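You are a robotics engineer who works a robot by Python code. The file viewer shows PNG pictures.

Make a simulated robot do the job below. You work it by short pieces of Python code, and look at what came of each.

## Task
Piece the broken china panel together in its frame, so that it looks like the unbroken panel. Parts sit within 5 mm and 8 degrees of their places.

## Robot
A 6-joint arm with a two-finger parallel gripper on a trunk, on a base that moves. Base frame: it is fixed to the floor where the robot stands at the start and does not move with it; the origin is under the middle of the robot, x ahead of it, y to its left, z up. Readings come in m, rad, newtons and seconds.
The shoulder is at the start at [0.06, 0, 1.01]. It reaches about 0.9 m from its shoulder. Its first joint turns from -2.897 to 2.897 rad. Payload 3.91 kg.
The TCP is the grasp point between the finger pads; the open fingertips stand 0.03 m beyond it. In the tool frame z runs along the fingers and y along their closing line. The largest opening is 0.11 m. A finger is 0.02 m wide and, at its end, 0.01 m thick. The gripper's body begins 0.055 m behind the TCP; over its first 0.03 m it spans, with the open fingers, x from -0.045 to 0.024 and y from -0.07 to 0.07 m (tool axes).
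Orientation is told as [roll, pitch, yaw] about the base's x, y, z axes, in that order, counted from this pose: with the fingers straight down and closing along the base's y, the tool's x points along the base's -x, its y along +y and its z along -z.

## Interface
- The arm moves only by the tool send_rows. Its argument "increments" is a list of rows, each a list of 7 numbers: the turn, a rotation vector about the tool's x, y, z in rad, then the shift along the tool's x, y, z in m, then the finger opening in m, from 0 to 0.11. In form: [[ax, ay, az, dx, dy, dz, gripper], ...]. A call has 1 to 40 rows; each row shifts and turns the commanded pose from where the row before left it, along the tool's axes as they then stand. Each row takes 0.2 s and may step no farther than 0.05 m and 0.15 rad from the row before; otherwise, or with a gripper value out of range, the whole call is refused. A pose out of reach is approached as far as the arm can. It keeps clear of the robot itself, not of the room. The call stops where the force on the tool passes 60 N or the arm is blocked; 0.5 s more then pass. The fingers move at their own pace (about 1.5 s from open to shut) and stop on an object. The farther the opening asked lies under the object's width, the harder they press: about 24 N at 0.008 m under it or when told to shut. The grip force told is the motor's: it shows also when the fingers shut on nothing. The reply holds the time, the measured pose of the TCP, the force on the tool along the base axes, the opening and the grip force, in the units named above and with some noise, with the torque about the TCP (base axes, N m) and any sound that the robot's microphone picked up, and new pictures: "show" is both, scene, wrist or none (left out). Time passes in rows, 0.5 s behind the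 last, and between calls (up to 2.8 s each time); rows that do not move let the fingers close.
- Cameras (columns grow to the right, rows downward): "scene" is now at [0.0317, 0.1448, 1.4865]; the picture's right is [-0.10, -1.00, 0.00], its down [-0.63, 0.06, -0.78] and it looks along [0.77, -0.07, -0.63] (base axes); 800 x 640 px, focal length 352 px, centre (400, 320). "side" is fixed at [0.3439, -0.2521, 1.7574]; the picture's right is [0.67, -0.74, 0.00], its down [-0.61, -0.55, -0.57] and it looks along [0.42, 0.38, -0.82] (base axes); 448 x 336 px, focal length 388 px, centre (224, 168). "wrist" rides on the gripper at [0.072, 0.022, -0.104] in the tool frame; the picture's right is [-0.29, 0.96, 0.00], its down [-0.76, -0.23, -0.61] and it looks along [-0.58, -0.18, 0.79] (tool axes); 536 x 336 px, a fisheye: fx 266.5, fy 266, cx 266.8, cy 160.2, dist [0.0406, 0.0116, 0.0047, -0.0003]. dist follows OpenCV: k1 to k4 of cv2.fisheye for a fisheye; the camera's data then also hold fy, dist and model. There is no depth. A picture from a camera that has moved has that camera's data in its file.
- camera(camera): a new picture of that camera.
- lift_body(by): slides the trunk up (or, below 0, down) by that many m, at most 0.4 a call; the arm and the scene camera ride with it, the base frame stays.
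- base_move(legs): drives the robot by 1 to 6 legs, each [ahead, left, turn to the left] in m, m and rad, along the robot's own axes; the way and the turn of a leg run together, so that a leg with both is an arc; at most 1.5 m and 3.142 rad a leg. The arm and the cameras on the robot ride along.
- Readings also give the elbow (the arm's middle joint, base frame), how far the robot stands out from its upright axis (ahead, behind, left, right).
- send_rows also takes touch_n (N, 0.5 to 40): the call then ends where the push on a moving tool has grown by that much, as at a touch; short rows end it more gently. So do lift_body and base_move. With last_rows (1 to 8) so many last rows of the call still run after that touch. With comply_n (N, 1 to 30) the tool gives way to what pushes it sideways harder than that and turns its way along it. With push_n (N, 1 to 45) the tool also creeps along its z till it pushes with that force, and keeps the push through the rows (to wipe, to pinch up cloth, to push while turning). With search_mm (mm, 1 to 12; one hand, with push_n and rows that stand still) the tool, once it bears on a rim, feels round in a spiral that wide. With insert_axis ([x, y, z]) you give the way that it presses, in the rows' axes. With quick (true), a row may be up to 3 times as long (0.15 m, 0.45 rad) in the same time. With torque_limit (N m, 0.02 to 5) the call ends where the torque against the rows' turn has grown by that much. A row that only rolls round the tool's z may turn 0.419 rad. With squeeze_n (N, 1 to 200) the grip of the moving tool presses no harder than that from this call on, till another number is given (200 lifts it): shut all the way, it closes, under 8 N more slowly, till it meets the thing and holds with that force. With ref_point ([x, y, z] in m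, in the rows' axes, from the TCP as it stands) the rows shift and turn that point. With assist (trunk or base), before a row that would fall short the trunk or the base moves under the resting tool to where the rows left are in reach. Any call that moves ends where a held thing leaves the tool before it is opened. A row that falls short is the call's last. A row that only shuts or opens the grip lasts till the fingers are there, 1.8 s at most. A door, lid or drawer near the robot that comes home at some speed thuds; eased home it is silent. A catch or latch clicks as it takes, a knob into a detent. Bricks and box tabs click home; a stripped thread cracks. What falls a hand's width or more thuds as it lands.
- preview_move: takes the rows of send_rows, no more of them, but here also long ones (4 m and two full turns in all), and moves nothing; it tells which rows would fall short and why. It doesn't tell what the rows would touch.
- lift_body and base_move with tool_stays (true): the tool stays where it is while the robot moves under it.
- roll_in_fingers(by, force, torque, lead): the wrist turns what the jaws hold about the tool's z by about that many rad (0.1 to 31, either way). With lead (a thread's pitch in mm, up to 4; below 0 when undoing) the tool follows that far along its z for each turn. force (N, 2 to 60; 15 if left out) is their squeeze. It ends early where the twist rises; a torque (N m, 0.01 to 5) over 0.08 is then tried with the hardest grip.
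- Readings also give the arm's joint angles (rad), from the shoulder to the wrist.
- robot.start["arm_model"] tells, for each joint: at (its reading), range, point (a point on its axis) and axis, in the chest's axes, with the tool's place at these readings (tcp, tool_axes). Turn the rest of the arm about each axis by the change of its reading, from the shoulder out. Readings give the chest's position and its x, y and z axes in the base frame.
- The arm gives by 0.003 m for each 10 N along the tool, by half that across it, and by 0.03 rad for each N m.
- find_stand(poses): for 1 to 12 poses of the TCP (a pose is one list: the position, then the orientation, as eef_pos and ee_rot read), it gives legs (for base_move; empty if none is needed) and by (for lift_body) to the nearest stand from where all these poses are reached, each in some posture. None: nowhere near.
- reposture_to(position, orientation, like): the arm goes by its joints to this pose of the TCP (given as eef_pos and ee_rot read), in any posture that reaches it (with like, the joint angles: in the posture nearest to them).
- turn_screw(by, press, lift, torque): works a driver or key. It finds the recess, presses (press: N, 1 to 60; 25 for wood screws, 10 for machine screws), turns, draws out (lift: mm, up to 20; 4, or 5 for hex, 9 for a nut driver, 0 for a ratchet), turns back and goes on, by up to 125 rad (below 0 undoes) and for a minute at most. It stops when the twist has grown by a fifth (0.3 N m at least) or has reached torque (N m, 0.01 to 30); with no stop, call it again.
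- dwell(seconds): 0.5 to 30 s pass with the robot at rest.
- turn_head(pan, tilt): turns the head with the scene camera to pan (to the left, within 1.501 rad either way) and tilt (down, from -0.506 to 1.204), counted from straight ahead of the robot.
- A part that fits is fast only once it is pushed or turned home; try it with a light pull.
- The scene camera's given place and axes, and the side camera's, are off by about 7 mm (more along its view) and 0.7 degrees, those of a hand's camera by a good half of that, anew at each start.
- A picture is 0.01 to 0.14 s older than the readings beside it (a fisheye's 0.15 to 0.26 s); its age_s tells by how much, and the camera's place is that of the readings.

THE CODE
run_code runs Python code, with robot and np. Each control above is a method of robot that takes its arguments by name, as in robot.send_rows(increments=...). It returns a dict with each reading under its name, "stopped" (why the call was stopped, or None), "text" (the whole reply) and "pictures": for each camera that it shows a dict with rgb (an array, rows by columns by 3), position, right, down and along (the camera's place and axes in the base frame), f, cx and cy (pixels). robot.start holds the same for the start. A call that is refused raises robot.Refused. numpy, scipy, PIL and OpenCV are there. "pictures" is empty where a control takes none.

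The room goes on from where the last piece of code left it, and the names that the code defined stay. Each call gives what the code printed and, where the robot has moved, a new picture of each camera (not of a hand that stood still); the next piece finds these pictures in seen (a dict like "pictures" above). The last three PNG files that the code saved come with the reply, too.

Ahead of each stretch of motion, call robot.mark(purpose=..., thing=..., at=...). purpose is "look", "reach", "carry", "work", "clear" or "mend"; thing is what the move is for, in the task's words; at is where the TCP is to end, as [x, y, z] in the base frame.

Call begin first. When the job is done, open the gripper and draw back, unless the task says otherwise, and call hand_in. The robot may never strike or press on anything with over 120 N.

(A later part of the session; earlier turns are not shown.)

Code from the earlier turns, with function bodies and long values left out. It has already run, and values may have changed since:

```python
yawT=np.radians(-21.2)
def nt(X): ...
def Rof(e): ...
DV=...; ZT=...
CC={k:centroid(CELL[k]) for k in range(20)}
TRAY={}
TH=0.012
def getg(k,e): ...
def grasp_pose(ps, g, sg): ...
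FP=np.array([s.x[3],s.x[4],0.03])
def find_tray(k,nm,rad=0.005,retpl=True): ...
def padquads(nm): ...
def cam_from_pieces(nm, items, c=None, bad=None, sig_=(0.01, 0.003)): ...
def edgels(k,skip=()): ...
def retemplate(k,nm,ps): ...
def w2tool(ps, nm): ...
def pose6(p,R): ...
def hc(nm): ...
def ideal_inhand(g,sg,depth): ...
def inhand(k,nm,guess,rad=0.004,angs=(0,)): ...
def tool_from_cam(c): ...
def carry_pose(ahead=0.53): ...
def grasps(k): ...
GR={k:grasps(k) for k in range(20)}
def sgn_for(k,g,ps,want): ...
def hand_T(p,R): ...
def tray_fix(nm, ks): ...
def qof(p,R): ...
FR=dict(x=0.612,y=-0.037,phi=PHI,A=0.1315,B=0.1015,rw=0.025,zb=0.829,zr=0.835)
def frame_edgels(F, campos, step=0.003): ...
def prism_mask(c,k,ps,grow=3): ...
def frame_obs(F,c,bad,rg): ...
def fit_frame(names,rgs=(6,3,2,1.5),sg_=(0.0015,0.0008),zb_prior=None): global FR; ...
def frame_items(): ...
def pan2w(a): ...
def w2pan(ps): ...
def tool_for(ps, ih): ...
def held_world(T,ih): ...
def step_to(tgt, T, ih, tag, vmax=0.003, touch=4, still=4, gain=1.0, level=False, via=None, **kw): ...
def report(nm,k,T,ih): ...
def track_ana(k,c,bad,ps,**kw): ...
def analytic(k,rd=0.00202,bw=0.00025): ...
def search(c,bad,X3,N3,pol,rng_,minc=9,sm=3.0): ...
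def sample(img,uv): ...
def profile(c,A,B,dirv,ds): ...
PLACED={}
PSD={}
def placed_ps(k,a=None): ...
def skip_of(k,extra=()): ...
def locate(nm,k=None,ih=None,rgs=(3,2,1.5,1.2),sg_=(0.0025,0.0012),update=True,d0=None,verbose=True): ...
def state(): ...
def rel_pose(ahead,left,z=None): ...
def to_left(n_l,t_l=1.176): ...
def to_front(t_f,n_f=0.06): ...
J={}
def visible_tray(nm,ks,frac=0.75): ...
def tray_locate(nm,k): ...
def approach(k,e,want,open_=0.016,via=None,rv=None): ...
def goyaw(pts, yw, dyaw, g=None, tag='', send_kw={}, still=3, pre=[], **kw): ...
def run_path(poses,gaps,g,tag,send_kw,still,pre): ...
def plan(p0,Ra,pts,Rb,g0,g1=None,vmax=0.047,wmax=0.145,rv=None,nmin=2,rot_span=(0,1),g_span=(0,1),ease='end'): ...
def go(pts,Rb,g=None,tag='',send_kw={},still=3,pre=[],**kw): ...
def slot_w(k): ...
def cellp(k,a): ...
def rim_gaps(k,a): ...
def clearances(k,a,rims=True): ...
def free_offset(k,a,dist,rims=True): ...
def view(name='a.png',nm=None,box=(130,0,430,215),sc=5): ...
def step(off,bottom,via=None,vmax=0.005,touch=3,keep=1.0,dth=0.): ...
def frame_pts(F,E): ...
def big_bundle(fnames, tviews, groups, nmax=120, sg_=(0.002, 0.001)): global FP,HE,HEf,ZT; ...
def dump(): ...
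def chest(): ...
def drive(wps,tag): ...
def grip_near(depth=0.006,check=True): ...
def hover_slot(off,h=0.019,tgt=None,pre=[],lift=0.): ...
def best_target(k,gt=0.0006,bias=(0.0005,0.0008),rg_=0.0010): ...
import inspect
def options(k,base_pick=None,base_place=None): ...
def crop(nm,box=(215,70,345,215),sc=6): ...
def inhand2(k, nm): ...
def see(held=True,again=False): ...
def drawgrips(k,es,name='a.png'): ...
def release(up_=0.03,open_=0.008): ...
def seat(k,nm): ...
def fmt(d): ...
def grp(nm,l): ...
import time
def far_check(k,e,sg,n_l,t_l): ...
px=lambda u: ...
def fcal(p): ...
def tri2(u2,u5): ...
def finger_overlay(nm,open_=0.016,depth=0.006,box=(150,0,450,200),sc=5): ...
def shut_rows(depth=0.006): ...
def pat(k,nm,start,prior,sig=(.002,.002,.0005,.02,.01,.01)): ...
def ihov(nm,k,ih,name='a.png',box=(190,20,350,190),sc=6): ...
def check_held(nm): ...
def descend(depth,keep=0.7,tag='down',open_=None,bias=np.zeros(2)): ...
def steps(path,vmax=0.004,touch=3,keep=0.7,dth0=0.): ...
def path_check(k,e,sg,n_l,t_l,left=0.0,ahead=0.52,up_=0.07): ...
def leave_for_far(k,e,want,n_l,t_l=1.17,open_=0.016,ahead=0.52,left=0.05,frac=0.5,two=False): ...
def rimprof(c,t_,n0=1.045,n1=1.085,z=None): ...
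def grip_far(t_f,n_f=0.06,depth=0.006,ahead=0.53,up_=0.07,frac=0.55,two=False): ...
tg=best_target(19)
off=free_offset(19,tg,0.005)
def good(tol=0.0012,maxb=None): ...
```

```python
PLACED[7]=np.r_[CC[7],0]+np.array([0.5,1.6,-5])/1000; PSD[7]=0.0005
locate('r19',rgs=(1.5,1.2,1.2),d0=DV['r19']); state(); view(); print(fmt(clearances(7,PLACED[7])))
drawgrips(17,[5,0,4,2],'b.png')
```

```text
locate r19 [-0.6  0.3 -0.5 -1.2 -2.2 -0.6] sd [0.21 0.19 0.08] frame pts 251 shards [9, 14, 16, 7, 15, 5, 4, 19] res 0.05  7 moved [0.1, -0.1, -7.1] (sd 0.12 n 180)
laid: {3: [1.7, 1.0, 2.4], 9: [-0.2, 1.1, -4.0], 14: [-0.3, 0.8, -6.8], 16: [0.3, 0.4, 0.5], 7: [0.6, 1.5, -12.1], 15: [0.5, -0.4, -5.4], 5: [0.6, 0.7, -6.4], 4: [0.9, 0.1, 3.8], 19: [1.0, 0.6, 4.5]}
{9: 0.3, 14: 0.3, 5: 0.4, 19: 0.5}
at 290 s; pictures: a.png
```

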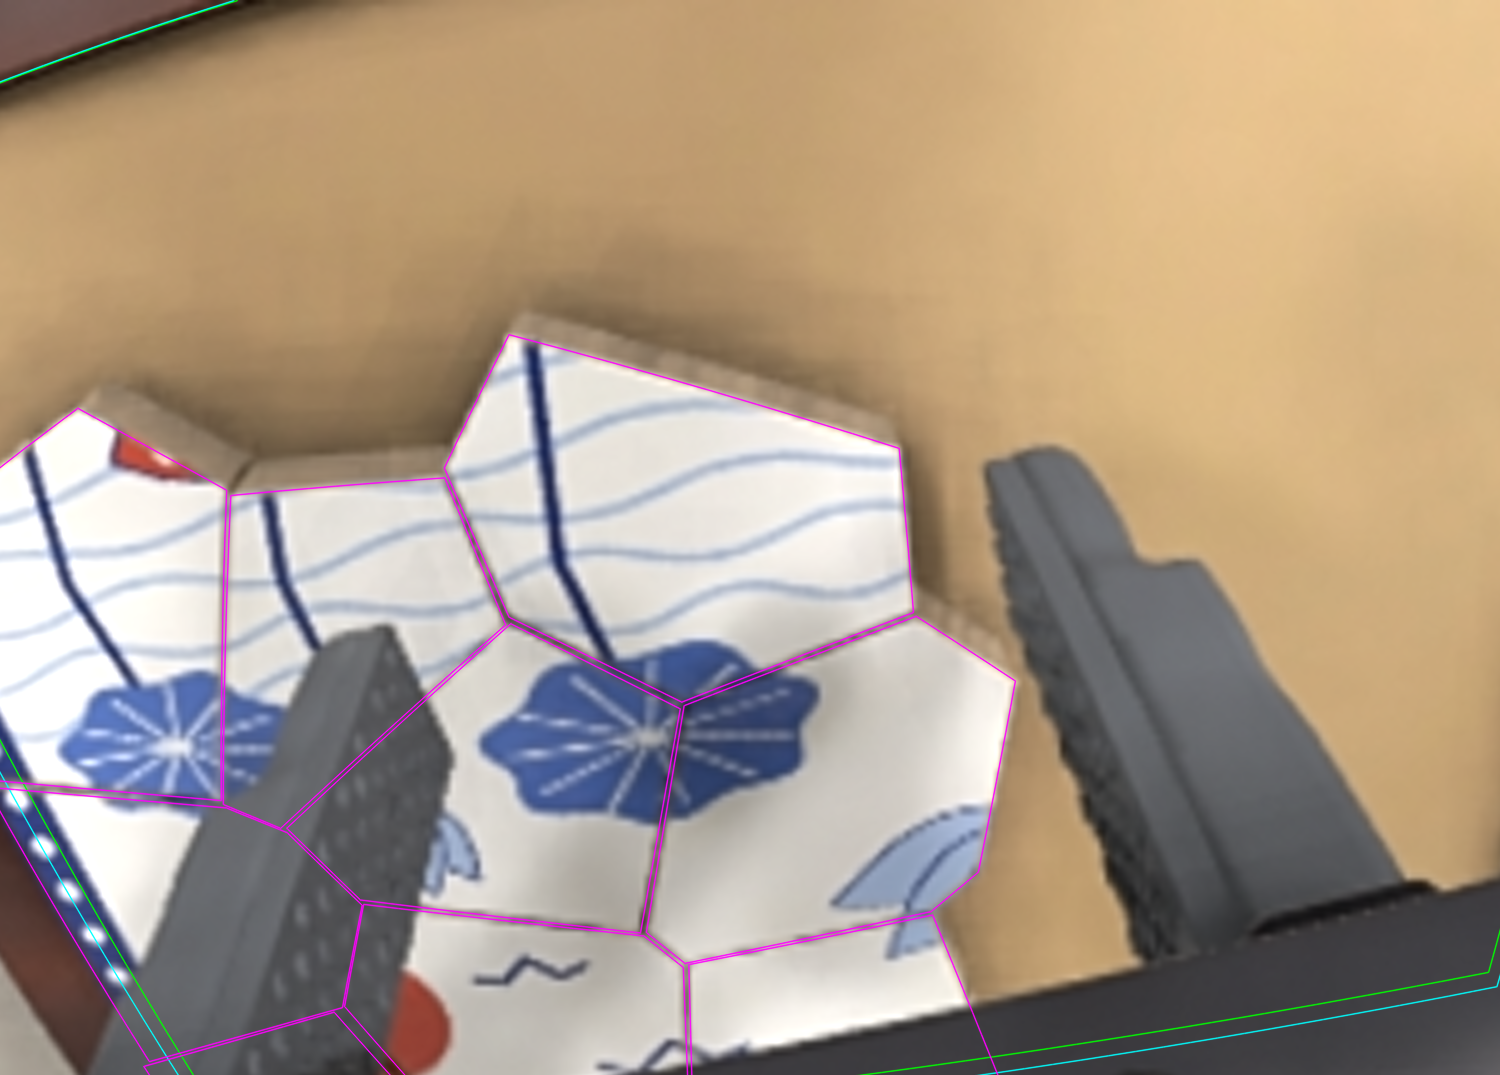

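```python
src=inspect.getsource(locate)
src=src.replace("rgs=(3,2,1.5,1.2)","rgs=(4,2.5,2,1.5,1.2)").replace("r.append((a-PLACED[l])/(PSD[l]*np.array([1,1,25.])))","r.append((a-PLACED[l])/((PSD[l] if rg<2.2 or PSD[l]>0.001 else 0.00001)*np.array([1,1,25.])))")
import linecache
def redefine(src,name):
    fn='<redef_%s_%d>'%(name,len(linecache.cache)); linecache.cache[fn]=(len(src),None,src.splitlines(True),fn); exec(compile(src,fn,'exec'),globals())
redefine(src,'locate')
t0=time.time(); locate('r19'); print(time.time()-t0); state()
drawgrips(17,[5,0,2],'a.png'); drawgrips(18,[g['e'] for g in GR[18]][:3],'b.png'); drawgrips(8,[g['e'] for g in GR[8]][:3],'c.png')
options(17)
```

```text
locate r19 [-0.5  0.5 -0.5 -1.2 -2.2 -0.6] sd [0.19 0.18 0.07] frame pts 251 shards [9, 14, 16, 7, 15, 5, 4, 19] res 0.05 
2.5113725662231445
laid: {3: [1.7, 1.0, 2.4], 9: [-0.2, 1.1, -3.8], 14: [-0.3, 0.7, -6.7], 16: [0.3, 0.4, 0.6], 7: [0.6, 1.5, -12.6], 15: [0.5, -0.4, -5.0], 5: [0.6, 0.7, -6.3], 4: [0.9, 0.1, 3.6], 19: [1.0, 0.6, 3.9]}
17 e5 w 57.5 com -6.6 room (np.float64(11.0), 18) over [[], [19]]
     sg +1 pick  -90 q7  1.60 err 0.0000 | place  152 q7 -3.00 err 0.1890  turn -4.60
     sg -1 pick   90 q7 -1.54 err 0.0000 | place  -28 q7 -0.20 err 0.0000  turn 1.34
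17 e0 w 72.2 com -0.4 room (np.float64(7.6), 12) over [[14, 7], []]
     sg +1 pick  -25 q7  0.46 err 0.0000 | place -143 q7  1.81 err 0.0000  turn 1.35
     sg -1 pick  155 q7 -2.68 err 0.0000 | place   37 q7 -1.33 err 0.0000  turn 1.35
17 e4 w 60.4 com 13.1 room (np.float64(17.1), 12) over [[], [7, 19]]
     sg +1 pick -161 q7  2.83 err 0.0000 | place   81 q7 -2.08 err 0.0000  turn -4.91
     sg -1 pick   19 q7 -0.32 err 0.0000 | place  -99 q7  1.06 err 0.0000  turn 1.38
17 e3 w 59.5 com 13.7 room (np.float64(8.0), 18) over [[19], [14]]
     sg +1 pick  106 q7 -1.80 err 0.0000 | place  -12 q7 -0.47 err 0.0000  turn 1.33
     sg -1 pick  -74 q7  1.34 err 0.0000 | place  168 q7 -3.00 err 0.3268  turn -4.34
17 e2 w 63.4 com -8.3 room (np.float64(14.0), 18) over [[19], []]
     sg +1 pick   70 q7 -1.21 err 0.0000 | place  -48 q7  0.15 err 0.0000  turn 1.36
     sg -1 pick -110 q7  1.93 err 0.0000 | place  132 q7 -3.00 err 0.0000  turn -4.93
17 e1 w 61.8 com -24.9 room (np.float64(20.3), 12) over [[7, 19], []]
     sg +1 pick   12 q7 -0.20 err 0.0000 | place -106 q7  1.21 err 0.0000  turn 1.40
     sg -1 pick -168 q7  2.95 err 0.0000 | place   74 q7 -1.93 err 0.0000  turn -4.88
at 290 s; pictures: a.png, b.png, c.png
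```

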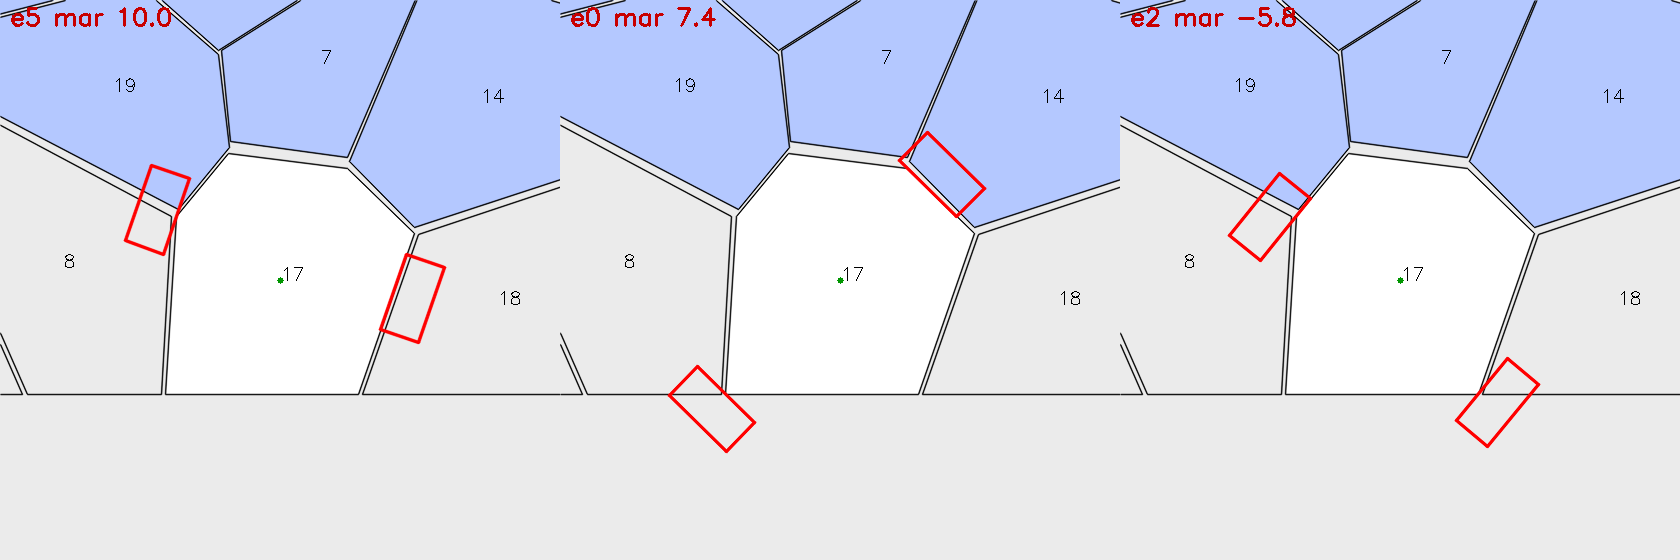

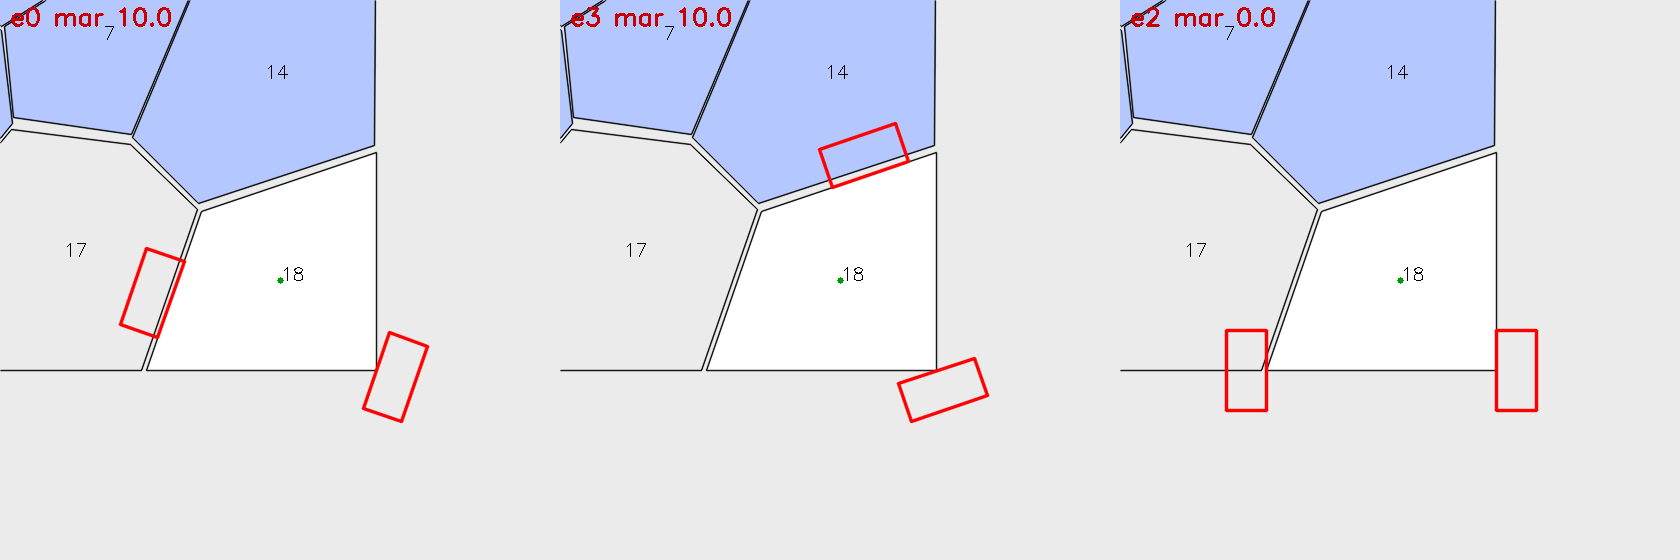

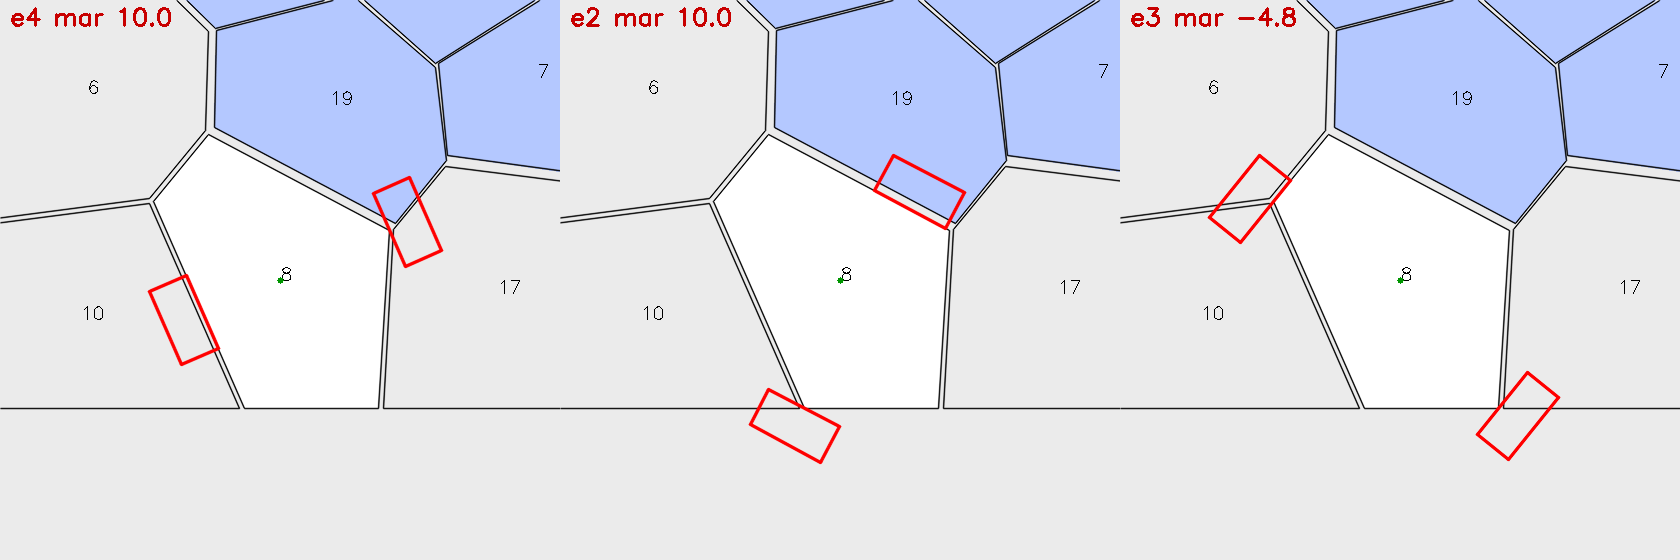

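```python
print('easel top-left',tri2((676,408),(1044,479)),'bottom-left',tri2((749,624),(1040,659)))
print('base plate front-left',tri2((764,619),(1069,674)))
for e,sg in ((5,-1),(0,1)):
    g=getg(17,e); pxy,yw=grasp_pose(TRAY[17],g,sg); R=Rof([0,0,yw]); p=np.r_[pxy,ZT+FP[2]-0.006]
    for v in ([0.072,0.022,-0.104],[0.11,0.03,-0.12],[0,0.07,-0.07],[0,-0.07,-0.07]): X=p+R@v; print(e,np.round(nt(X),3),round(X[2],3))
options(8,(0.47,1.17,-np.pi/2),(0.06,0.45,0)); options(18,(0.70,1.14,-np.pi/2),(0.06,0.45,0))
```

```text
easel top-left (array([0.905, 0.331]), np.float64(1.1368), array([  5.8,  19. ,   6.7, -17.8])) bottom-left (array([0.849, 0.312]), np.float64(0.8413), array([ 0.1,  0.2,  0.1, -0.2]))
base plate front-left (array([0.827, 0.276]), np.float64(0.8255), array([-0.3, -0.7, -0.3,  0.6]))
5 [0.821 0.386] 0.965
5 [0.813 0.348] 0.981
5 [0.773 0.458] 0.931
5 [0.913 0.458] 0.931
0 [0.786 0.498] 0.965
0 [0.755 0.521] 0.981
0 [0.872 0.511] 0.931
0 [0.812 0.384] 0.931
8 e4 w 51.0 com 0.6 room (np.float64(53.6), 13) over [[], [19]]
     sg +1 pick  -74 q7  0.49 err 0.0000 | place   15 q7 -0.82 err 0.0000  turn -1.31
     sg -1 pick  106 q7  3.00 err 0.4679 | place -165 q7  2.32 err 0.0000  turn -0.68
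8 e2 w 56.3 com 7.0 room (np.float64(38.5), 13) over [[19], []]
     sg +1 pick  144 q7  2.97 err 0.0000 | place -127 q7  1.64 err 0.0000  turn -1.33
     sg -1 pick  -36 q7 -0.17 err 0.0000 | place   53 q7 -1.50 err 0.0000  turn -1.33
8 e3 w 76.2 com -7.8 room (np.float64(39.1), 2) over [[], []]
     sg +1 pick -137 q7  1.60 err 0.0000 | place  -48 q7  0.28 err 0.0000  turn -1.32
     sg -1 pick   43 q7 -1.54 err 0.0000 | place  132 q7 -2.86 err 0.0000  turn -1.32
8 e1 w 59.2 com -17.8 room (np.float64(48.9), 13) over [[19], []]
     sg +1 pick   79 q7 -2.20 err 0.0000 | place  168 q7 -3.00 err 0.2691  turn -0.81
     sg -1 pick -101 q7  0.95 err 0.0000 | place  -12 q7 -0.33 err 0.0000  turn -1.27
8 e0 w 68.5 com 18.1 room (np.float64(23.3), 13) over [[], [19]]
     sg +1 pick   -8 q7 -0.65 err 0.0000 | place   81 q7 -1.94 err 0.0000  turn -1.29
     sg -1 pick  172 q7  2.49 err 0.0000 | place  -99 q7  1.20 err 0.0000  turn -1.29
18 e0 w 54.3 com -13.4 room (np.float64(26.6), 13) over [[], []]
     sg +1 pick   -7 q7 -1.12 err 0.0000 | place  -28 q7 -0.29 err 0.0000  turn 0.83
     sg -1 pick  173 q7  2.02 err 0.0000 | place  152 q7 -3.00 err 0.2549  turn -5.02
18 e3 w 51.7 com 15.5 room (np.float64(29.9), 17) over [[14], []]
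     sg +1 pick  -60 q7 -0.19 err 0.0080 | place  -80 q7  0.62 err 0.0000  turn 0.81
     sg -1 pick  120 q7  2.95 err 0.0079 | place  100 q7 -2.52 err 0.0000  turn -5.48
18 e2 w 57.5 com 22.6 room (np.float64(16.7), 17) over [[], []]
     sg +1 pick -168 q7  1.67 err 0.0000 | place  171 q7 -3.00 err 0.4107  turn -4.68
     sg -1 pick   12 q7 -1.47 err 0.0000 | place   -9 q7 -0.63 err 0.0000  turn 0.84
18 e1 w 54.6 com -24.0 room (np.float64(22.2), 17) over [[], [14]]
     sg +1 pick  102 q7  3.00 err 0.2448 | place   81 q7 -2.21 err 0.0000  turn -5.21
     sg -1 pick  -78 q7  0.14 err 0.0297 | place  -99 q7  0.93 err 0.0000  turn 0.79
at 290 s; pictures: none, as the robot has not moved
```

```python
r=approach(17,5,yawT+np.radians(90))
if not r['stopped']:
    r=descend(0.0056,keep=0.7)
```

```text
q [-0.04  1.35  0.    0.23 -0.    1.56 -1.54] ik 0.0000 shelf 0.224 finger room (np.float64(11.0), 18) reach 0.689
t 294.9 stop None pos [0.9528, 0.1214, 0.8795] rot [-0.003, 0.001, 1.203] F [0.8, 0.1, -0.7] gap 0.0739 grip 0.0 q [-0.045, 1.335, 0.0, 0.26, -0.002, 1.541, -1.539]
   ['mean force: [-0.12, -0.06, 0.12]', "joints allow a turn about the tool's z of: [4.538, -1.396]"]
   rows 24 told-cmd mm [1.72 1.78 0.02] mrad [-4.1 -3.8 -0.8] dq [ -596.   670. -1200.     7.   523. -1033.] qerr [-4.1  0.2 -0.4 -2.6 -4.7  4.9]
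tray h17 [10, 17, 18] cc 0.95 [-0.6  0.6 -0.1 -0.  -1.6 -0.8] res 0.08
shard vs map [ 0.09  0.13 -0.31 -3.4  -6.01 -2.11] res 0.12
step [ -0.04   0.2  -17.68] -3.3
t 296.9 stop None pos [0.9518, 0.1235, 0.8637] rot [-0.003, 0.001, 1.203] F [0.4, 0.1, 0.1] gap 0.0739 grip 0.1 q [-0.047, 1.347, 0.0, 0.284, -0.002, 1.504, -1.538]
   ['mean force: [-0.25, 0.02, -0.46]', "joints allow a turn about the tool's z of: [4.538, -1.396]"]
   rows 9 told-cmd mm [0.88 2.23 1.6 ] mrad [-3.8 -3.6  5.1] dq [ -0.  14.  24.   0. -38.   4.] qerr [-4.2 -6.8  9.1 -2.4 -6.9 -0.7]
tray g17 [10, 17, 18] cc 0.98 [-2.1 -1.4  1.8 -0.3 -1.5 -0.2] res 0.06
in hand 17 cc 0.97 rms 0.09 n 763 depth 4.38 vs guess [-1.2   0.17 -1.22 -3.39] tilt [-1.4  5.2] sd [0.05 0.03 0.12 0.98 2.69 2.67]
at 297 s; pictures: scene, wrist, side
```

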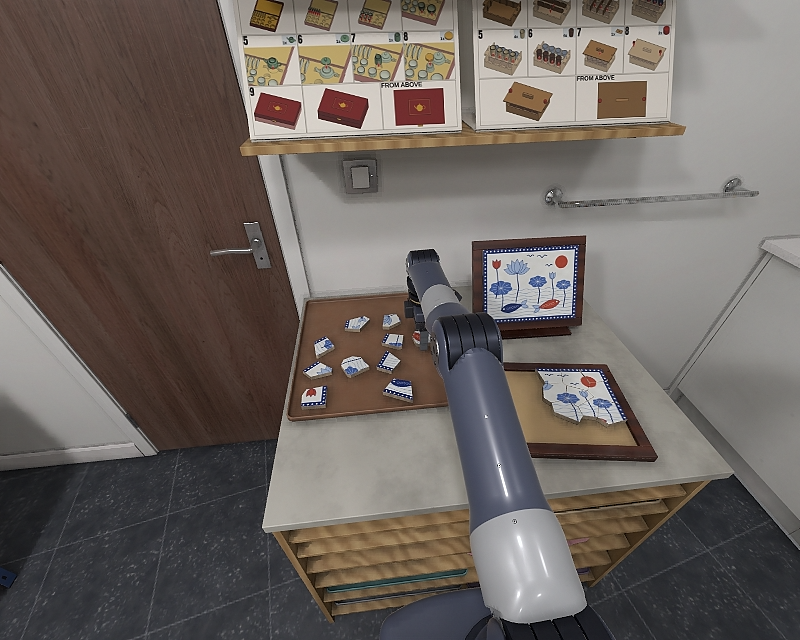

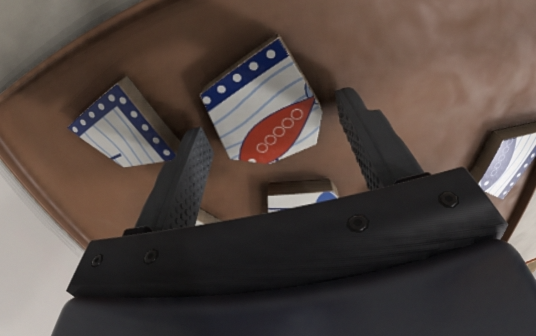

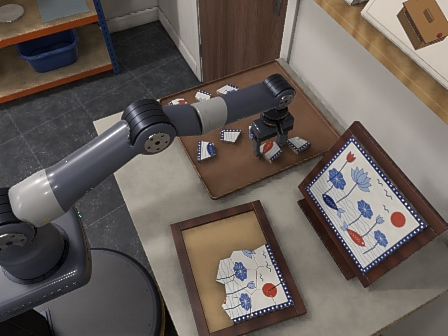

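```python
ok=grip_near(0.0057)
if ok:
    tg=best_target(17); off=free_offset(17,tg,0.004,rims=False); print(off)
    r=hover_slot(off,h=0.018,tgt=tg,lift=1)
    view()
```

```text
trim [-1.2  0.2 -1.3]
t 299.4 stop None pos [0.9516, 0.1218, 0.8829] rot [-0.001, 0.001, 1.203] F [-1.0, -0.4, -0.3] gap 0.0566 grip 24.0 q [-0.045, 1.333, 0.0, 0.253, -0.002, 1.55, -1.539]
   ["joints allow a turn about the tool's z of: [4.538, -1.396]"]
   rows 9 told-cmd mm [1.26 1.54 2.66] mrad [-3.8 -1.4  4.4] dq [ -0. -17. -25.  -0.  42.  -0.] qerr [-3.7 -0.8 -6.3 -3.1  4.6 -0.7]
in hand 17 cc 0.95 rms 0.09 n 689 depth 5.23 vs guess [-0.14 -0.01 -0.34 -4.21] tilt [-3.4  4.9] sd [0.07 0.04 0.15 1.16 3.23 3.  ]
  by pattern: depth 5.24 minus outline fit [-0.02  0.02  0.02  0.63  0.67  1.52] res 0.09 0.09
[-7.34788079e-19 -4.00000000e-03]
target [ 0.4  1.3 -3.1] {14: 0.2, 7: 1.2, 19: 0.2, 'B': 3.1} hover {14: 3.0, 7: 5.2, 19: 2.7, 'B': -0.9}
t 305.2 stop None pos [0.5303, -0.0525, 0.8881] rot [0.002, -0.005, -0.856] F [-0.9, -0.1, -1.1] gap 0.0566 grip 23.7 q [0.681, 0.668, 0.0, 1.529, 0.007, 0.937, -0.211]
   ['mean force: [-0.12, -0.04, -0.58]', "joints allow a turn about the tool's z of: [3.142, -2.793]"]
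   rows 29 told-cmd mm [ 0.7  -1.07 -0.64] mrad [-0.7 -7.4 -1. ] dq [ 723. -670. 1277.   -0. -608. 1332.] qerr [ 2.6  2.  -1.1  7.7 -5.1 -6.1]
in hand change [ 0.02 -0.01 -0.04 -0.02 -0.34 -0.42] res 0.10/0.10 n 614 depth 5.19
locate s17_0 [-1.6  1.  -1.5 -0.1 -1.4 -1. ] sd [0.22 0.25 0.17] frame pts 157 shards [14, 7, 5, 4, 19] res 0.04 
held-target [-0.38 -3.98  0.83] bottom 17.3 tips 24.2 gaps {14: 3.2, 7: 5.3, 19: 2.4, 'B': -0.9} true-told [-0.7  1.5  0.1] lean [-1. -2.]
at 305 s; pictures: scene, wrist, side, a.png
```

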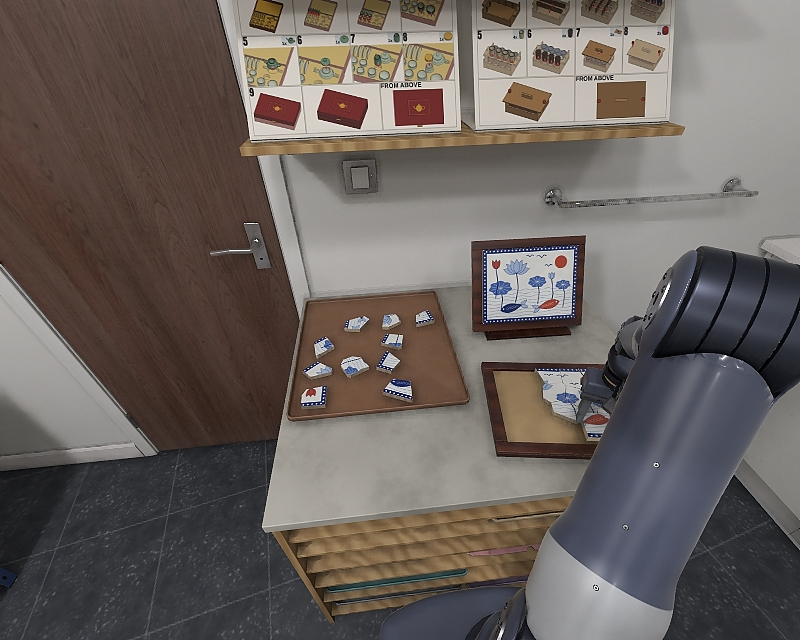

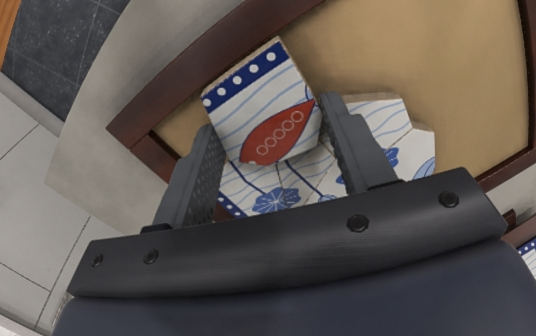

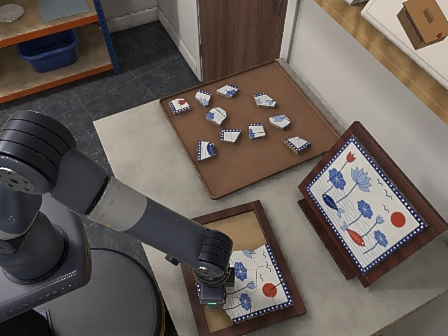

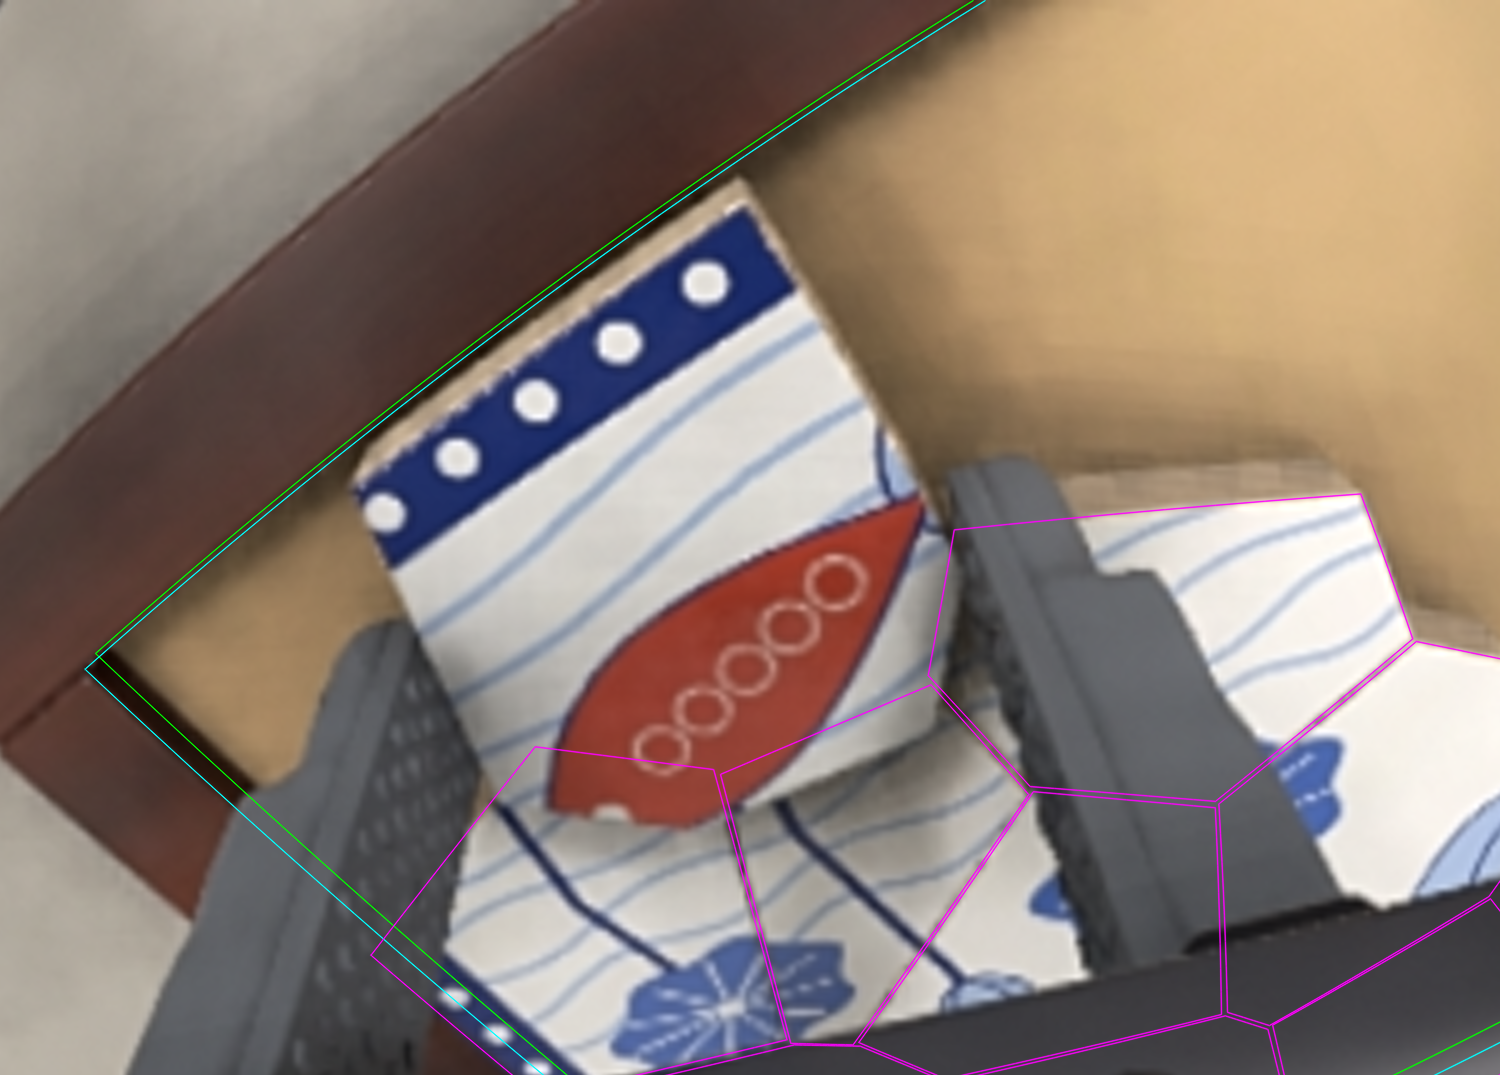

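```python
J['tgt']=best_target(17)+np.array([0,-0.0004,0]); print(fmt(clearances(17,J['tgt'])))
def good(tol=0.0012,maxb=None,rim=0.0009):
    e=J['a'][:3]-J['tgt']; tips=J['T'][0][2]-FP[2]-FR['zb']; rg=min(list(rim_gaps(J['k'],J['a'][:3]).values())+[9])
    return np.linalg.norm(e[:2])<tol and abs(e[2])<0.015 and (tips<0.0152 if maxb is None else J['a'][3]-TH<maxb) and rg>rim
r=steps([((0,-3.2),12),((0,-2.6),7.6),((0,-0.2),7.2)])
if good(): r=release(); view(); dump()
```

```text
{14: 0.4, 7: 1.8, 19: 0.4, 'B': 2.6}
step mm [  2.91  -2.27 -10.32] mrad -1.5
t 307.2 stop None pos [0.5324, -0.0544, 0.8771] rot [0.002, -0.005, -0.856] F [-0.4, -0.4, -0.9] gap 0.0566 grip 24.2 q [0.677, 0.695, 0.0, 1.52, 0.007, 0.922, -0.208]
   ['mean force: [-0.38, -0.11, -1.08]', "joints allow a turn about the tool's z of: [3.142, -2.793]"]
   rows 9 told-cmd mm [0.48 0.34 0.1 ] mrad [-0.8 -8.   2.3] dq [ -3.  26.  -6.  -0. -20.   5.] qerr [ 1.7 -2.3  3.8  8.3 -6.1 -9. ]
in hand change [ 0.02 -0.01 -0.05  0.02 -0.19 -0.47] res 0.10/0.11 n 619 depth 5.19
locate s17_1 [-0.4 -1.3  0.  -0.1  0.1 -0. ] sd [0.29 0.24 0.17] frame pts 105 shards [14, 7, 4, 19] res 0.04 
held-target [0.21 0.5  0.39] bottom 7.8 tips 14.7 gaps {14: 0.0, 7: 1.3, 19: 0.3, 'B': 3.1} true-told [-0.2 -0.2  0.1] lean [ 0. -1.]
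t 309.2 stop None pos [0.5337, -0.0535, 0.9082] rot [0.002, -0.005, -0.856] F [-0.7, 0.4, 0.8] gap 0.0656 grip 0.1 q [0.677, 0.641, 0.0, 1.499, 0.007, 0.995, -0.208]
   ['mean force: [0.05, -0.14, 0.01]', "joints allow a turn about the tool's z of: [3.142, -2.793]"]
   rows 8 told-cmd mm [0.86 0.48 0.85] mrad [-2.1 -6.5  1.4] dq [ -0. -53. -21.   0.  75.  -0.] qerr [-0.1 -3.7  3.2  5.5 -4.6 -4.3]
locate r17 [-1.   0.6  0.3 -0.6 -0.8  0.3] sd [0.26 0.26 0.16] frame pts 205 shards [9, 14, 7, 5, 4, 19, 17] res 0.05  14 moved [0.1, 0.3, 0.1] (sd 0.14 n 220) 17 moved [0.1, -0.1, -13.5] (sd 0.13 n 220)
seat: height 0.14 tilt [ 6. 16.] sd [0.2 5.8 4.9] res 0.08 n 702
seat: height 0.03 tilt [ 2. 14.] sd [0.3 7.5 7.7] res 0.08 n 640
gaps {14: 0.3, 7: 1.3, 19: 0.4, 'B': 2.8}
laid: {3: [1.7, 1.0, 2.4], 9: [-0.2, 1.0, -4.5], 14: [-0.1, 0.9, -6.4], 16: [0.3, 0.4, 0.6], 7: [0.6, 1.5, -9.7], 15: [0.5, -0.4, -5.0], 5: [0.6, 0.7, -5.9], 4: [0.8, 0.2, 7.0], 19: [0.9, 0.6, 2.4], 17: [0.7, 1.2, -16.5]}
at 309 s; pictures: scene, wrist, side, a.png
```

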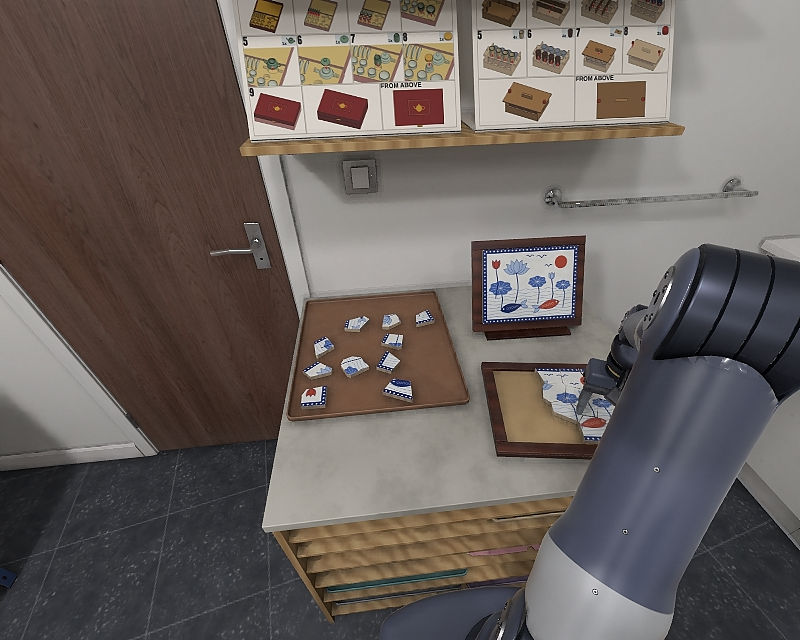

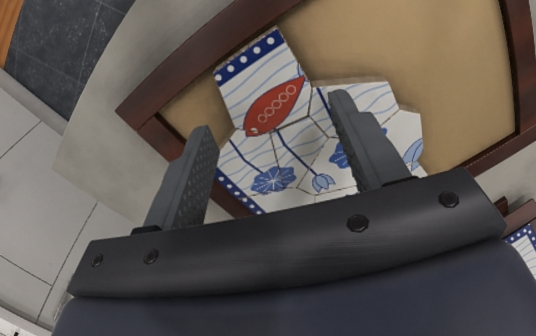

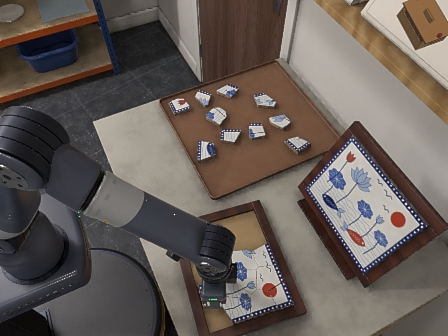

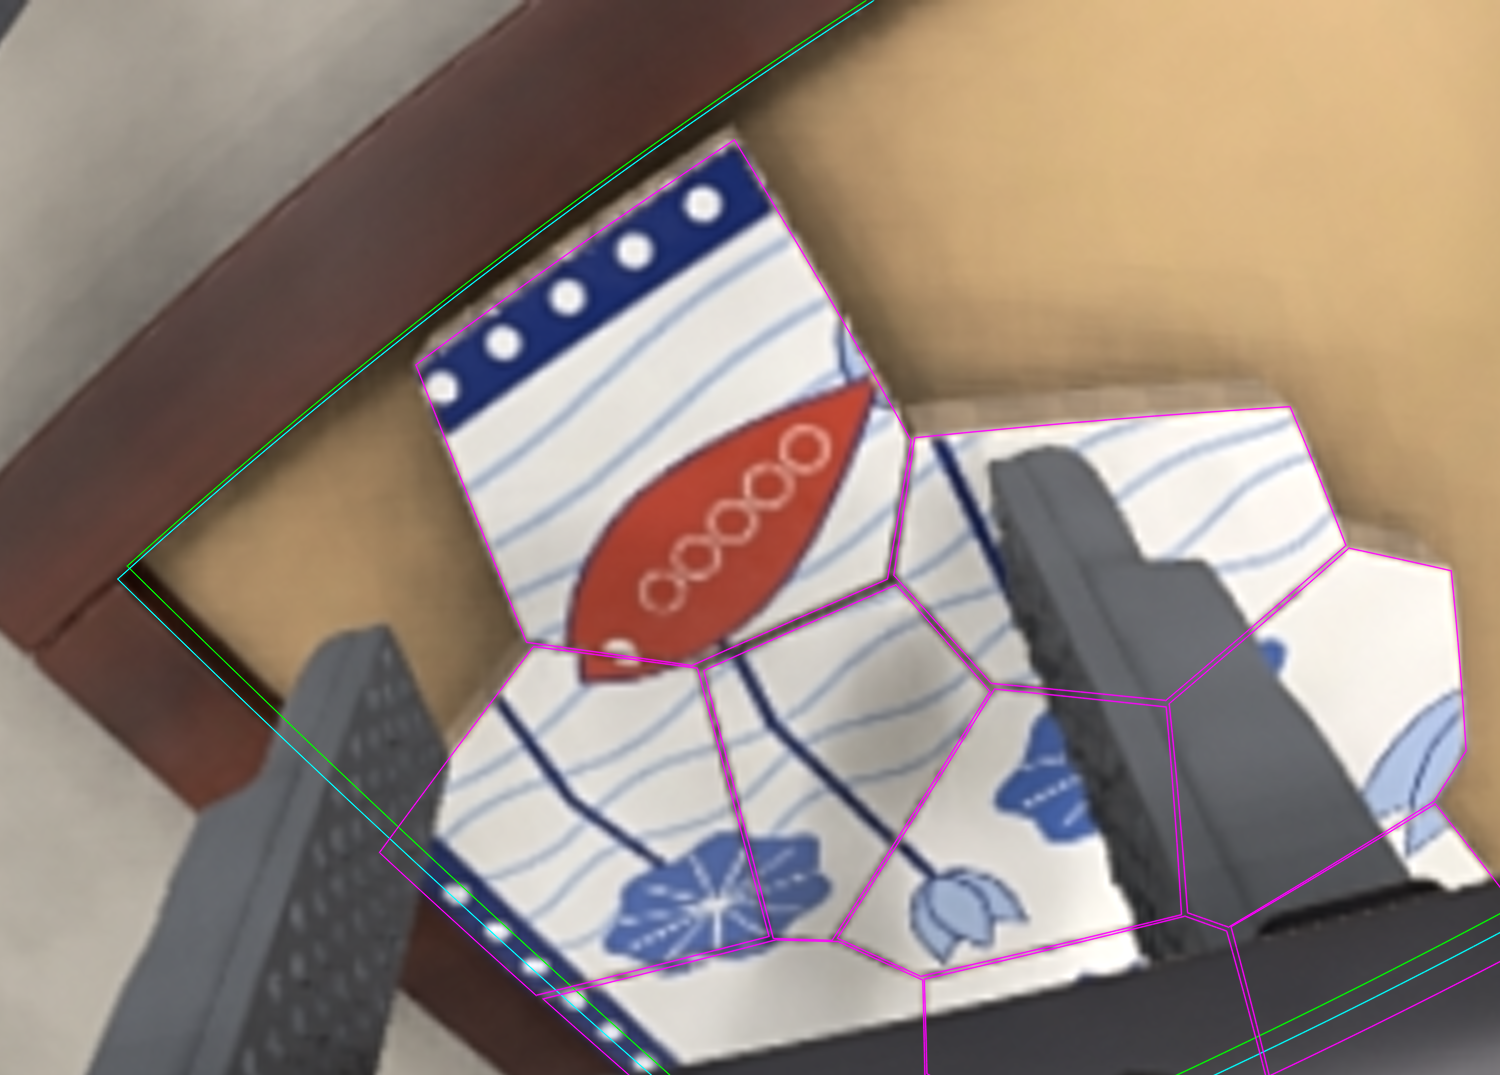

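```python
path_check(8,4,1,0.48,1.17)
r=leave_for_far(8,4,yawT+np.radians(-74),0.48,1.17,frac=0.6)
if not r['stopped'] and J.get('k')==8:
    r=descend(0.0056,keep=0.7)
```

```text
8 (0.48, 1.17, 0.52) in max err 0.0000 min shelf 0.174 (start 0.402) max reach 0.656 elbow z max 1.326
8 (0.48, 1.17, 0.52) out max err 0.0000 min shelf 0.164 (start 0.198) max reach 0.656 elbow z max 1.324
t 312.8 stop None pos [0.7511, 0.2224, 0.9221] rot [-0.002, 0.0, -0.402] F [0.2, 0.2, 0.0] gap 0.0665 grip 0.1 q [-0.106, 0.62, 0.0, 1.482, -0.002, 1.037, 0.129]
   ["joints allow a turn about the tool's z of: [2.793, -3.142]"]
   rows 13 told-cmd mm [-1.67  0.88 -1.25] mrad [-1.4  0.8  0.1] dq [-784.  -17.  -25.    0.   43.  331.] qerr [-1.6 -2.   7.9 -1.8 -5.6  2.4]
drive [[-0.051, 0.369, 0.012], [0.0, 0.581, -1.571], [0.006, 0.06, 0.0]] t 319.9 None ['cut short: leg 2'] at [0.484 1.181] -90.8 gap 0.0665 0.1
   told-cmd [0.4 3.3 0.3]
path: max err 0.0000 min shelf 0.175
q [-0.75  1.21  0.    0.51 -0.    1.42  0.46] ik 0.0000 shelf 0.191 finger room (np.float64(53.6), 13) reach 0.662
t 323.6 stop None pos [1.0928, 0.2595, 0.8779] rot [-0.002, -0.001, -1.665] F [1.2, -0.6, 0.4] gap 0.0665 grip 0.1 q [-0.754, 1.19, 0.0, 0.553, 0.0, 1.395, 0.463]
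   ['mean force: [0.05, 0.13, -0.05]', "joints allow a turn about the tool's z of: [2.443, -3.316]"]
   rows 18 told-cmd mm [ 0.32  3.53 -0.32] mrad [ 0.1  0.1 -4.4] dq [-647.  582. -952.    0.  369.  330.] qerr [ -2.4 -12.5  26.   -0.1 -13.4   6.9]
tray h8 [6, 8, 11] cc 0.98 [ 0.5  1.2 -1.9 -0.5 -0.8 -0.1] res 0.05
shard vs map [ 0.03  0.08  0.08  0.5   3.58 -2.52] res 0.11
step [ -0.17  -3.23 -16.86] 1.3
t 325.6 stop None pos [1.0916, 0.256, 0.8612] rot [-0.002, -0.001, -1.665] F [-0.1, -0.2, 0.0] gap 0.0665 grip 0.1 q [-0.752, 1.225, 0.0, 0.536, 0.0, 1.377, 0.461]
   ['mean force: [0.16, 0.16, -0.06]', "joints allow a turn about the tool's z of: [2.443, -3.316]"]
   rows 9 told-cmd mm [-0.15  2.85 -0.87] mrad [ 0.6  0.6 -4. ] dq [  2.  31. -10.   0. -20.  -3.] qerr [ -1.5  -9.5  22.   -0.4 -11.7   5.6]
tray g8 [6, 8, 11] cc 0.98 [-0.2  1.6  0.3  0.  -0.5 -0.2] res 0.05
in hand 8 cc 0.98 rms 0.13 n 846 depth 5.98 vs guess [-0.03 -0.07  0.38  3.22] tilt [4.3 3.7] sd [0.06 0.02 0.13 1.05 2.67 2.3 ]
at 326 s; pictures: scene, wrist, side
```

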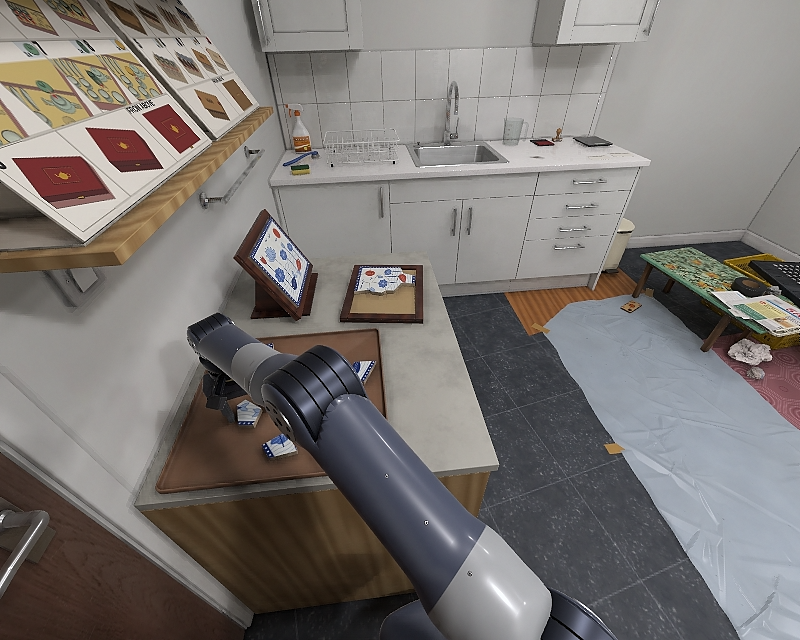

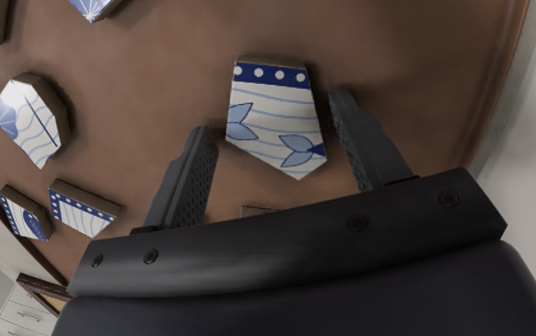

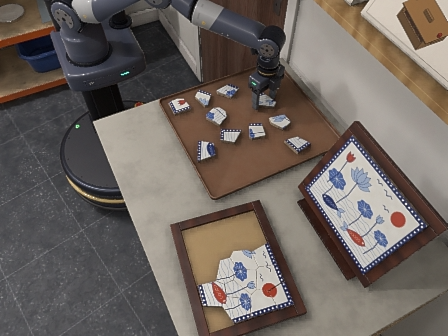

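```python
ok=grip_far(0.50,0.06,0.006,frac=0.7); print(ok)
if ok:
    tg=best_target(8); off=free_offset(8,tg,0.005,rims=False); print(off)
    r=hover_slot(off,h=0.018,tgt=tg,lift=0); view()
```

```text
turn -1.382450141561966
t 330.5 stop None pos [0.6756, 0.4368, 0.924] rot [-0.003, 0.002, -1.684] F [0.2, 0.0, -0.8] gap 0.0502 grip 24.2 q [0.007, 0.634, 0.0, 1.454, -0.002, 1.056, -0.278]
   ["joints allow a turn about the tool's z of: [3.142, -2.618]"]
   rows 20 told-cmd mm [-2.78  3.52  1.04] mrad [2.3 2.2 1.5] dq [ 750. -599.  938.   -0. -339. -725.] qerr [ 7.  -6.   6.5 -3.4  0.8 -6.9]
in hand 8 cc 0.80 rms 0.13 n 713 depth 6.29 vs guess [ 0.48 -0.27  0.31 -6.46] tilt [-1.6  5.7] sd [0.12 0.04 0.23 1.41 4.61 3.93]
  by pattern: depth 6.14 minus outline fit [ 0.04 -0.05 -0.16  2.53  9.34 -2.79] res 0.13 0.12
drive [[0.004, -0.065, 0.014], [0.0, -0.581, 1.571], [0.01, -0.306, 0.0]] t 337.0 None ['cut short: leg 2'] at [0.05  0.495] -0.2 gap 0.0502 24.3
   told-cmd [-2.8 -1.6  1.1]
True
[-0.00456773 -0.00203368]
target [ 1.   1.1 -1.4] {19: 0.5, 17: 0.3, 'B': 2.9} hover {19: 4.5, 17: 4.7, 'B': 0.9}
t 340.5 stop None pos [0.5548, -0.0056, 0.8899] rot [-0.002, 0.002, -0.101] F [-1.3, 0.0, -0.5] gap 0.0502 grip 23.7 q [0.625, 0.771, 0.0, 1.333, -0.002, 1.035, -0.895]
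   ['mean force: [0.15, 0.19, -0.82]', "joints allow a turn about the tool's z of: [3.84, -2.094]"]
   rows 14 told-cmd mm [-1.88 -2.18  1.62] mrad [-1.1  2.5  3.8] dq [ 620.  134. -109.    0.  -25. -618.] qerr [ 4.4 -0.6 -4.8 -3.1  5.9 -6.6]
in hand change [ 0.02 -0.01  0.01  0.02  0.11  0.14] res 0.12/0.13 n 666 depth 6.22
locate s8_0 [ 0.1  0.2 -0.3 -1.7 -0.2 -1.1] sd [0.21 0.17 0.06] frame pts 229 shards [9, 14, 7, 5, 4, 19, 17] res 0.04 
held-target [ 0.03 -3.23  4.12] bottom 20.3 tips 26.1 gaps {19: 3.4, 17: 0.0, 'B': -0.3} true-told [-1.4 -1.2  0.7] lean [3. 7.]
at 341 s; pictures: scene, wrist, side, a.png
```

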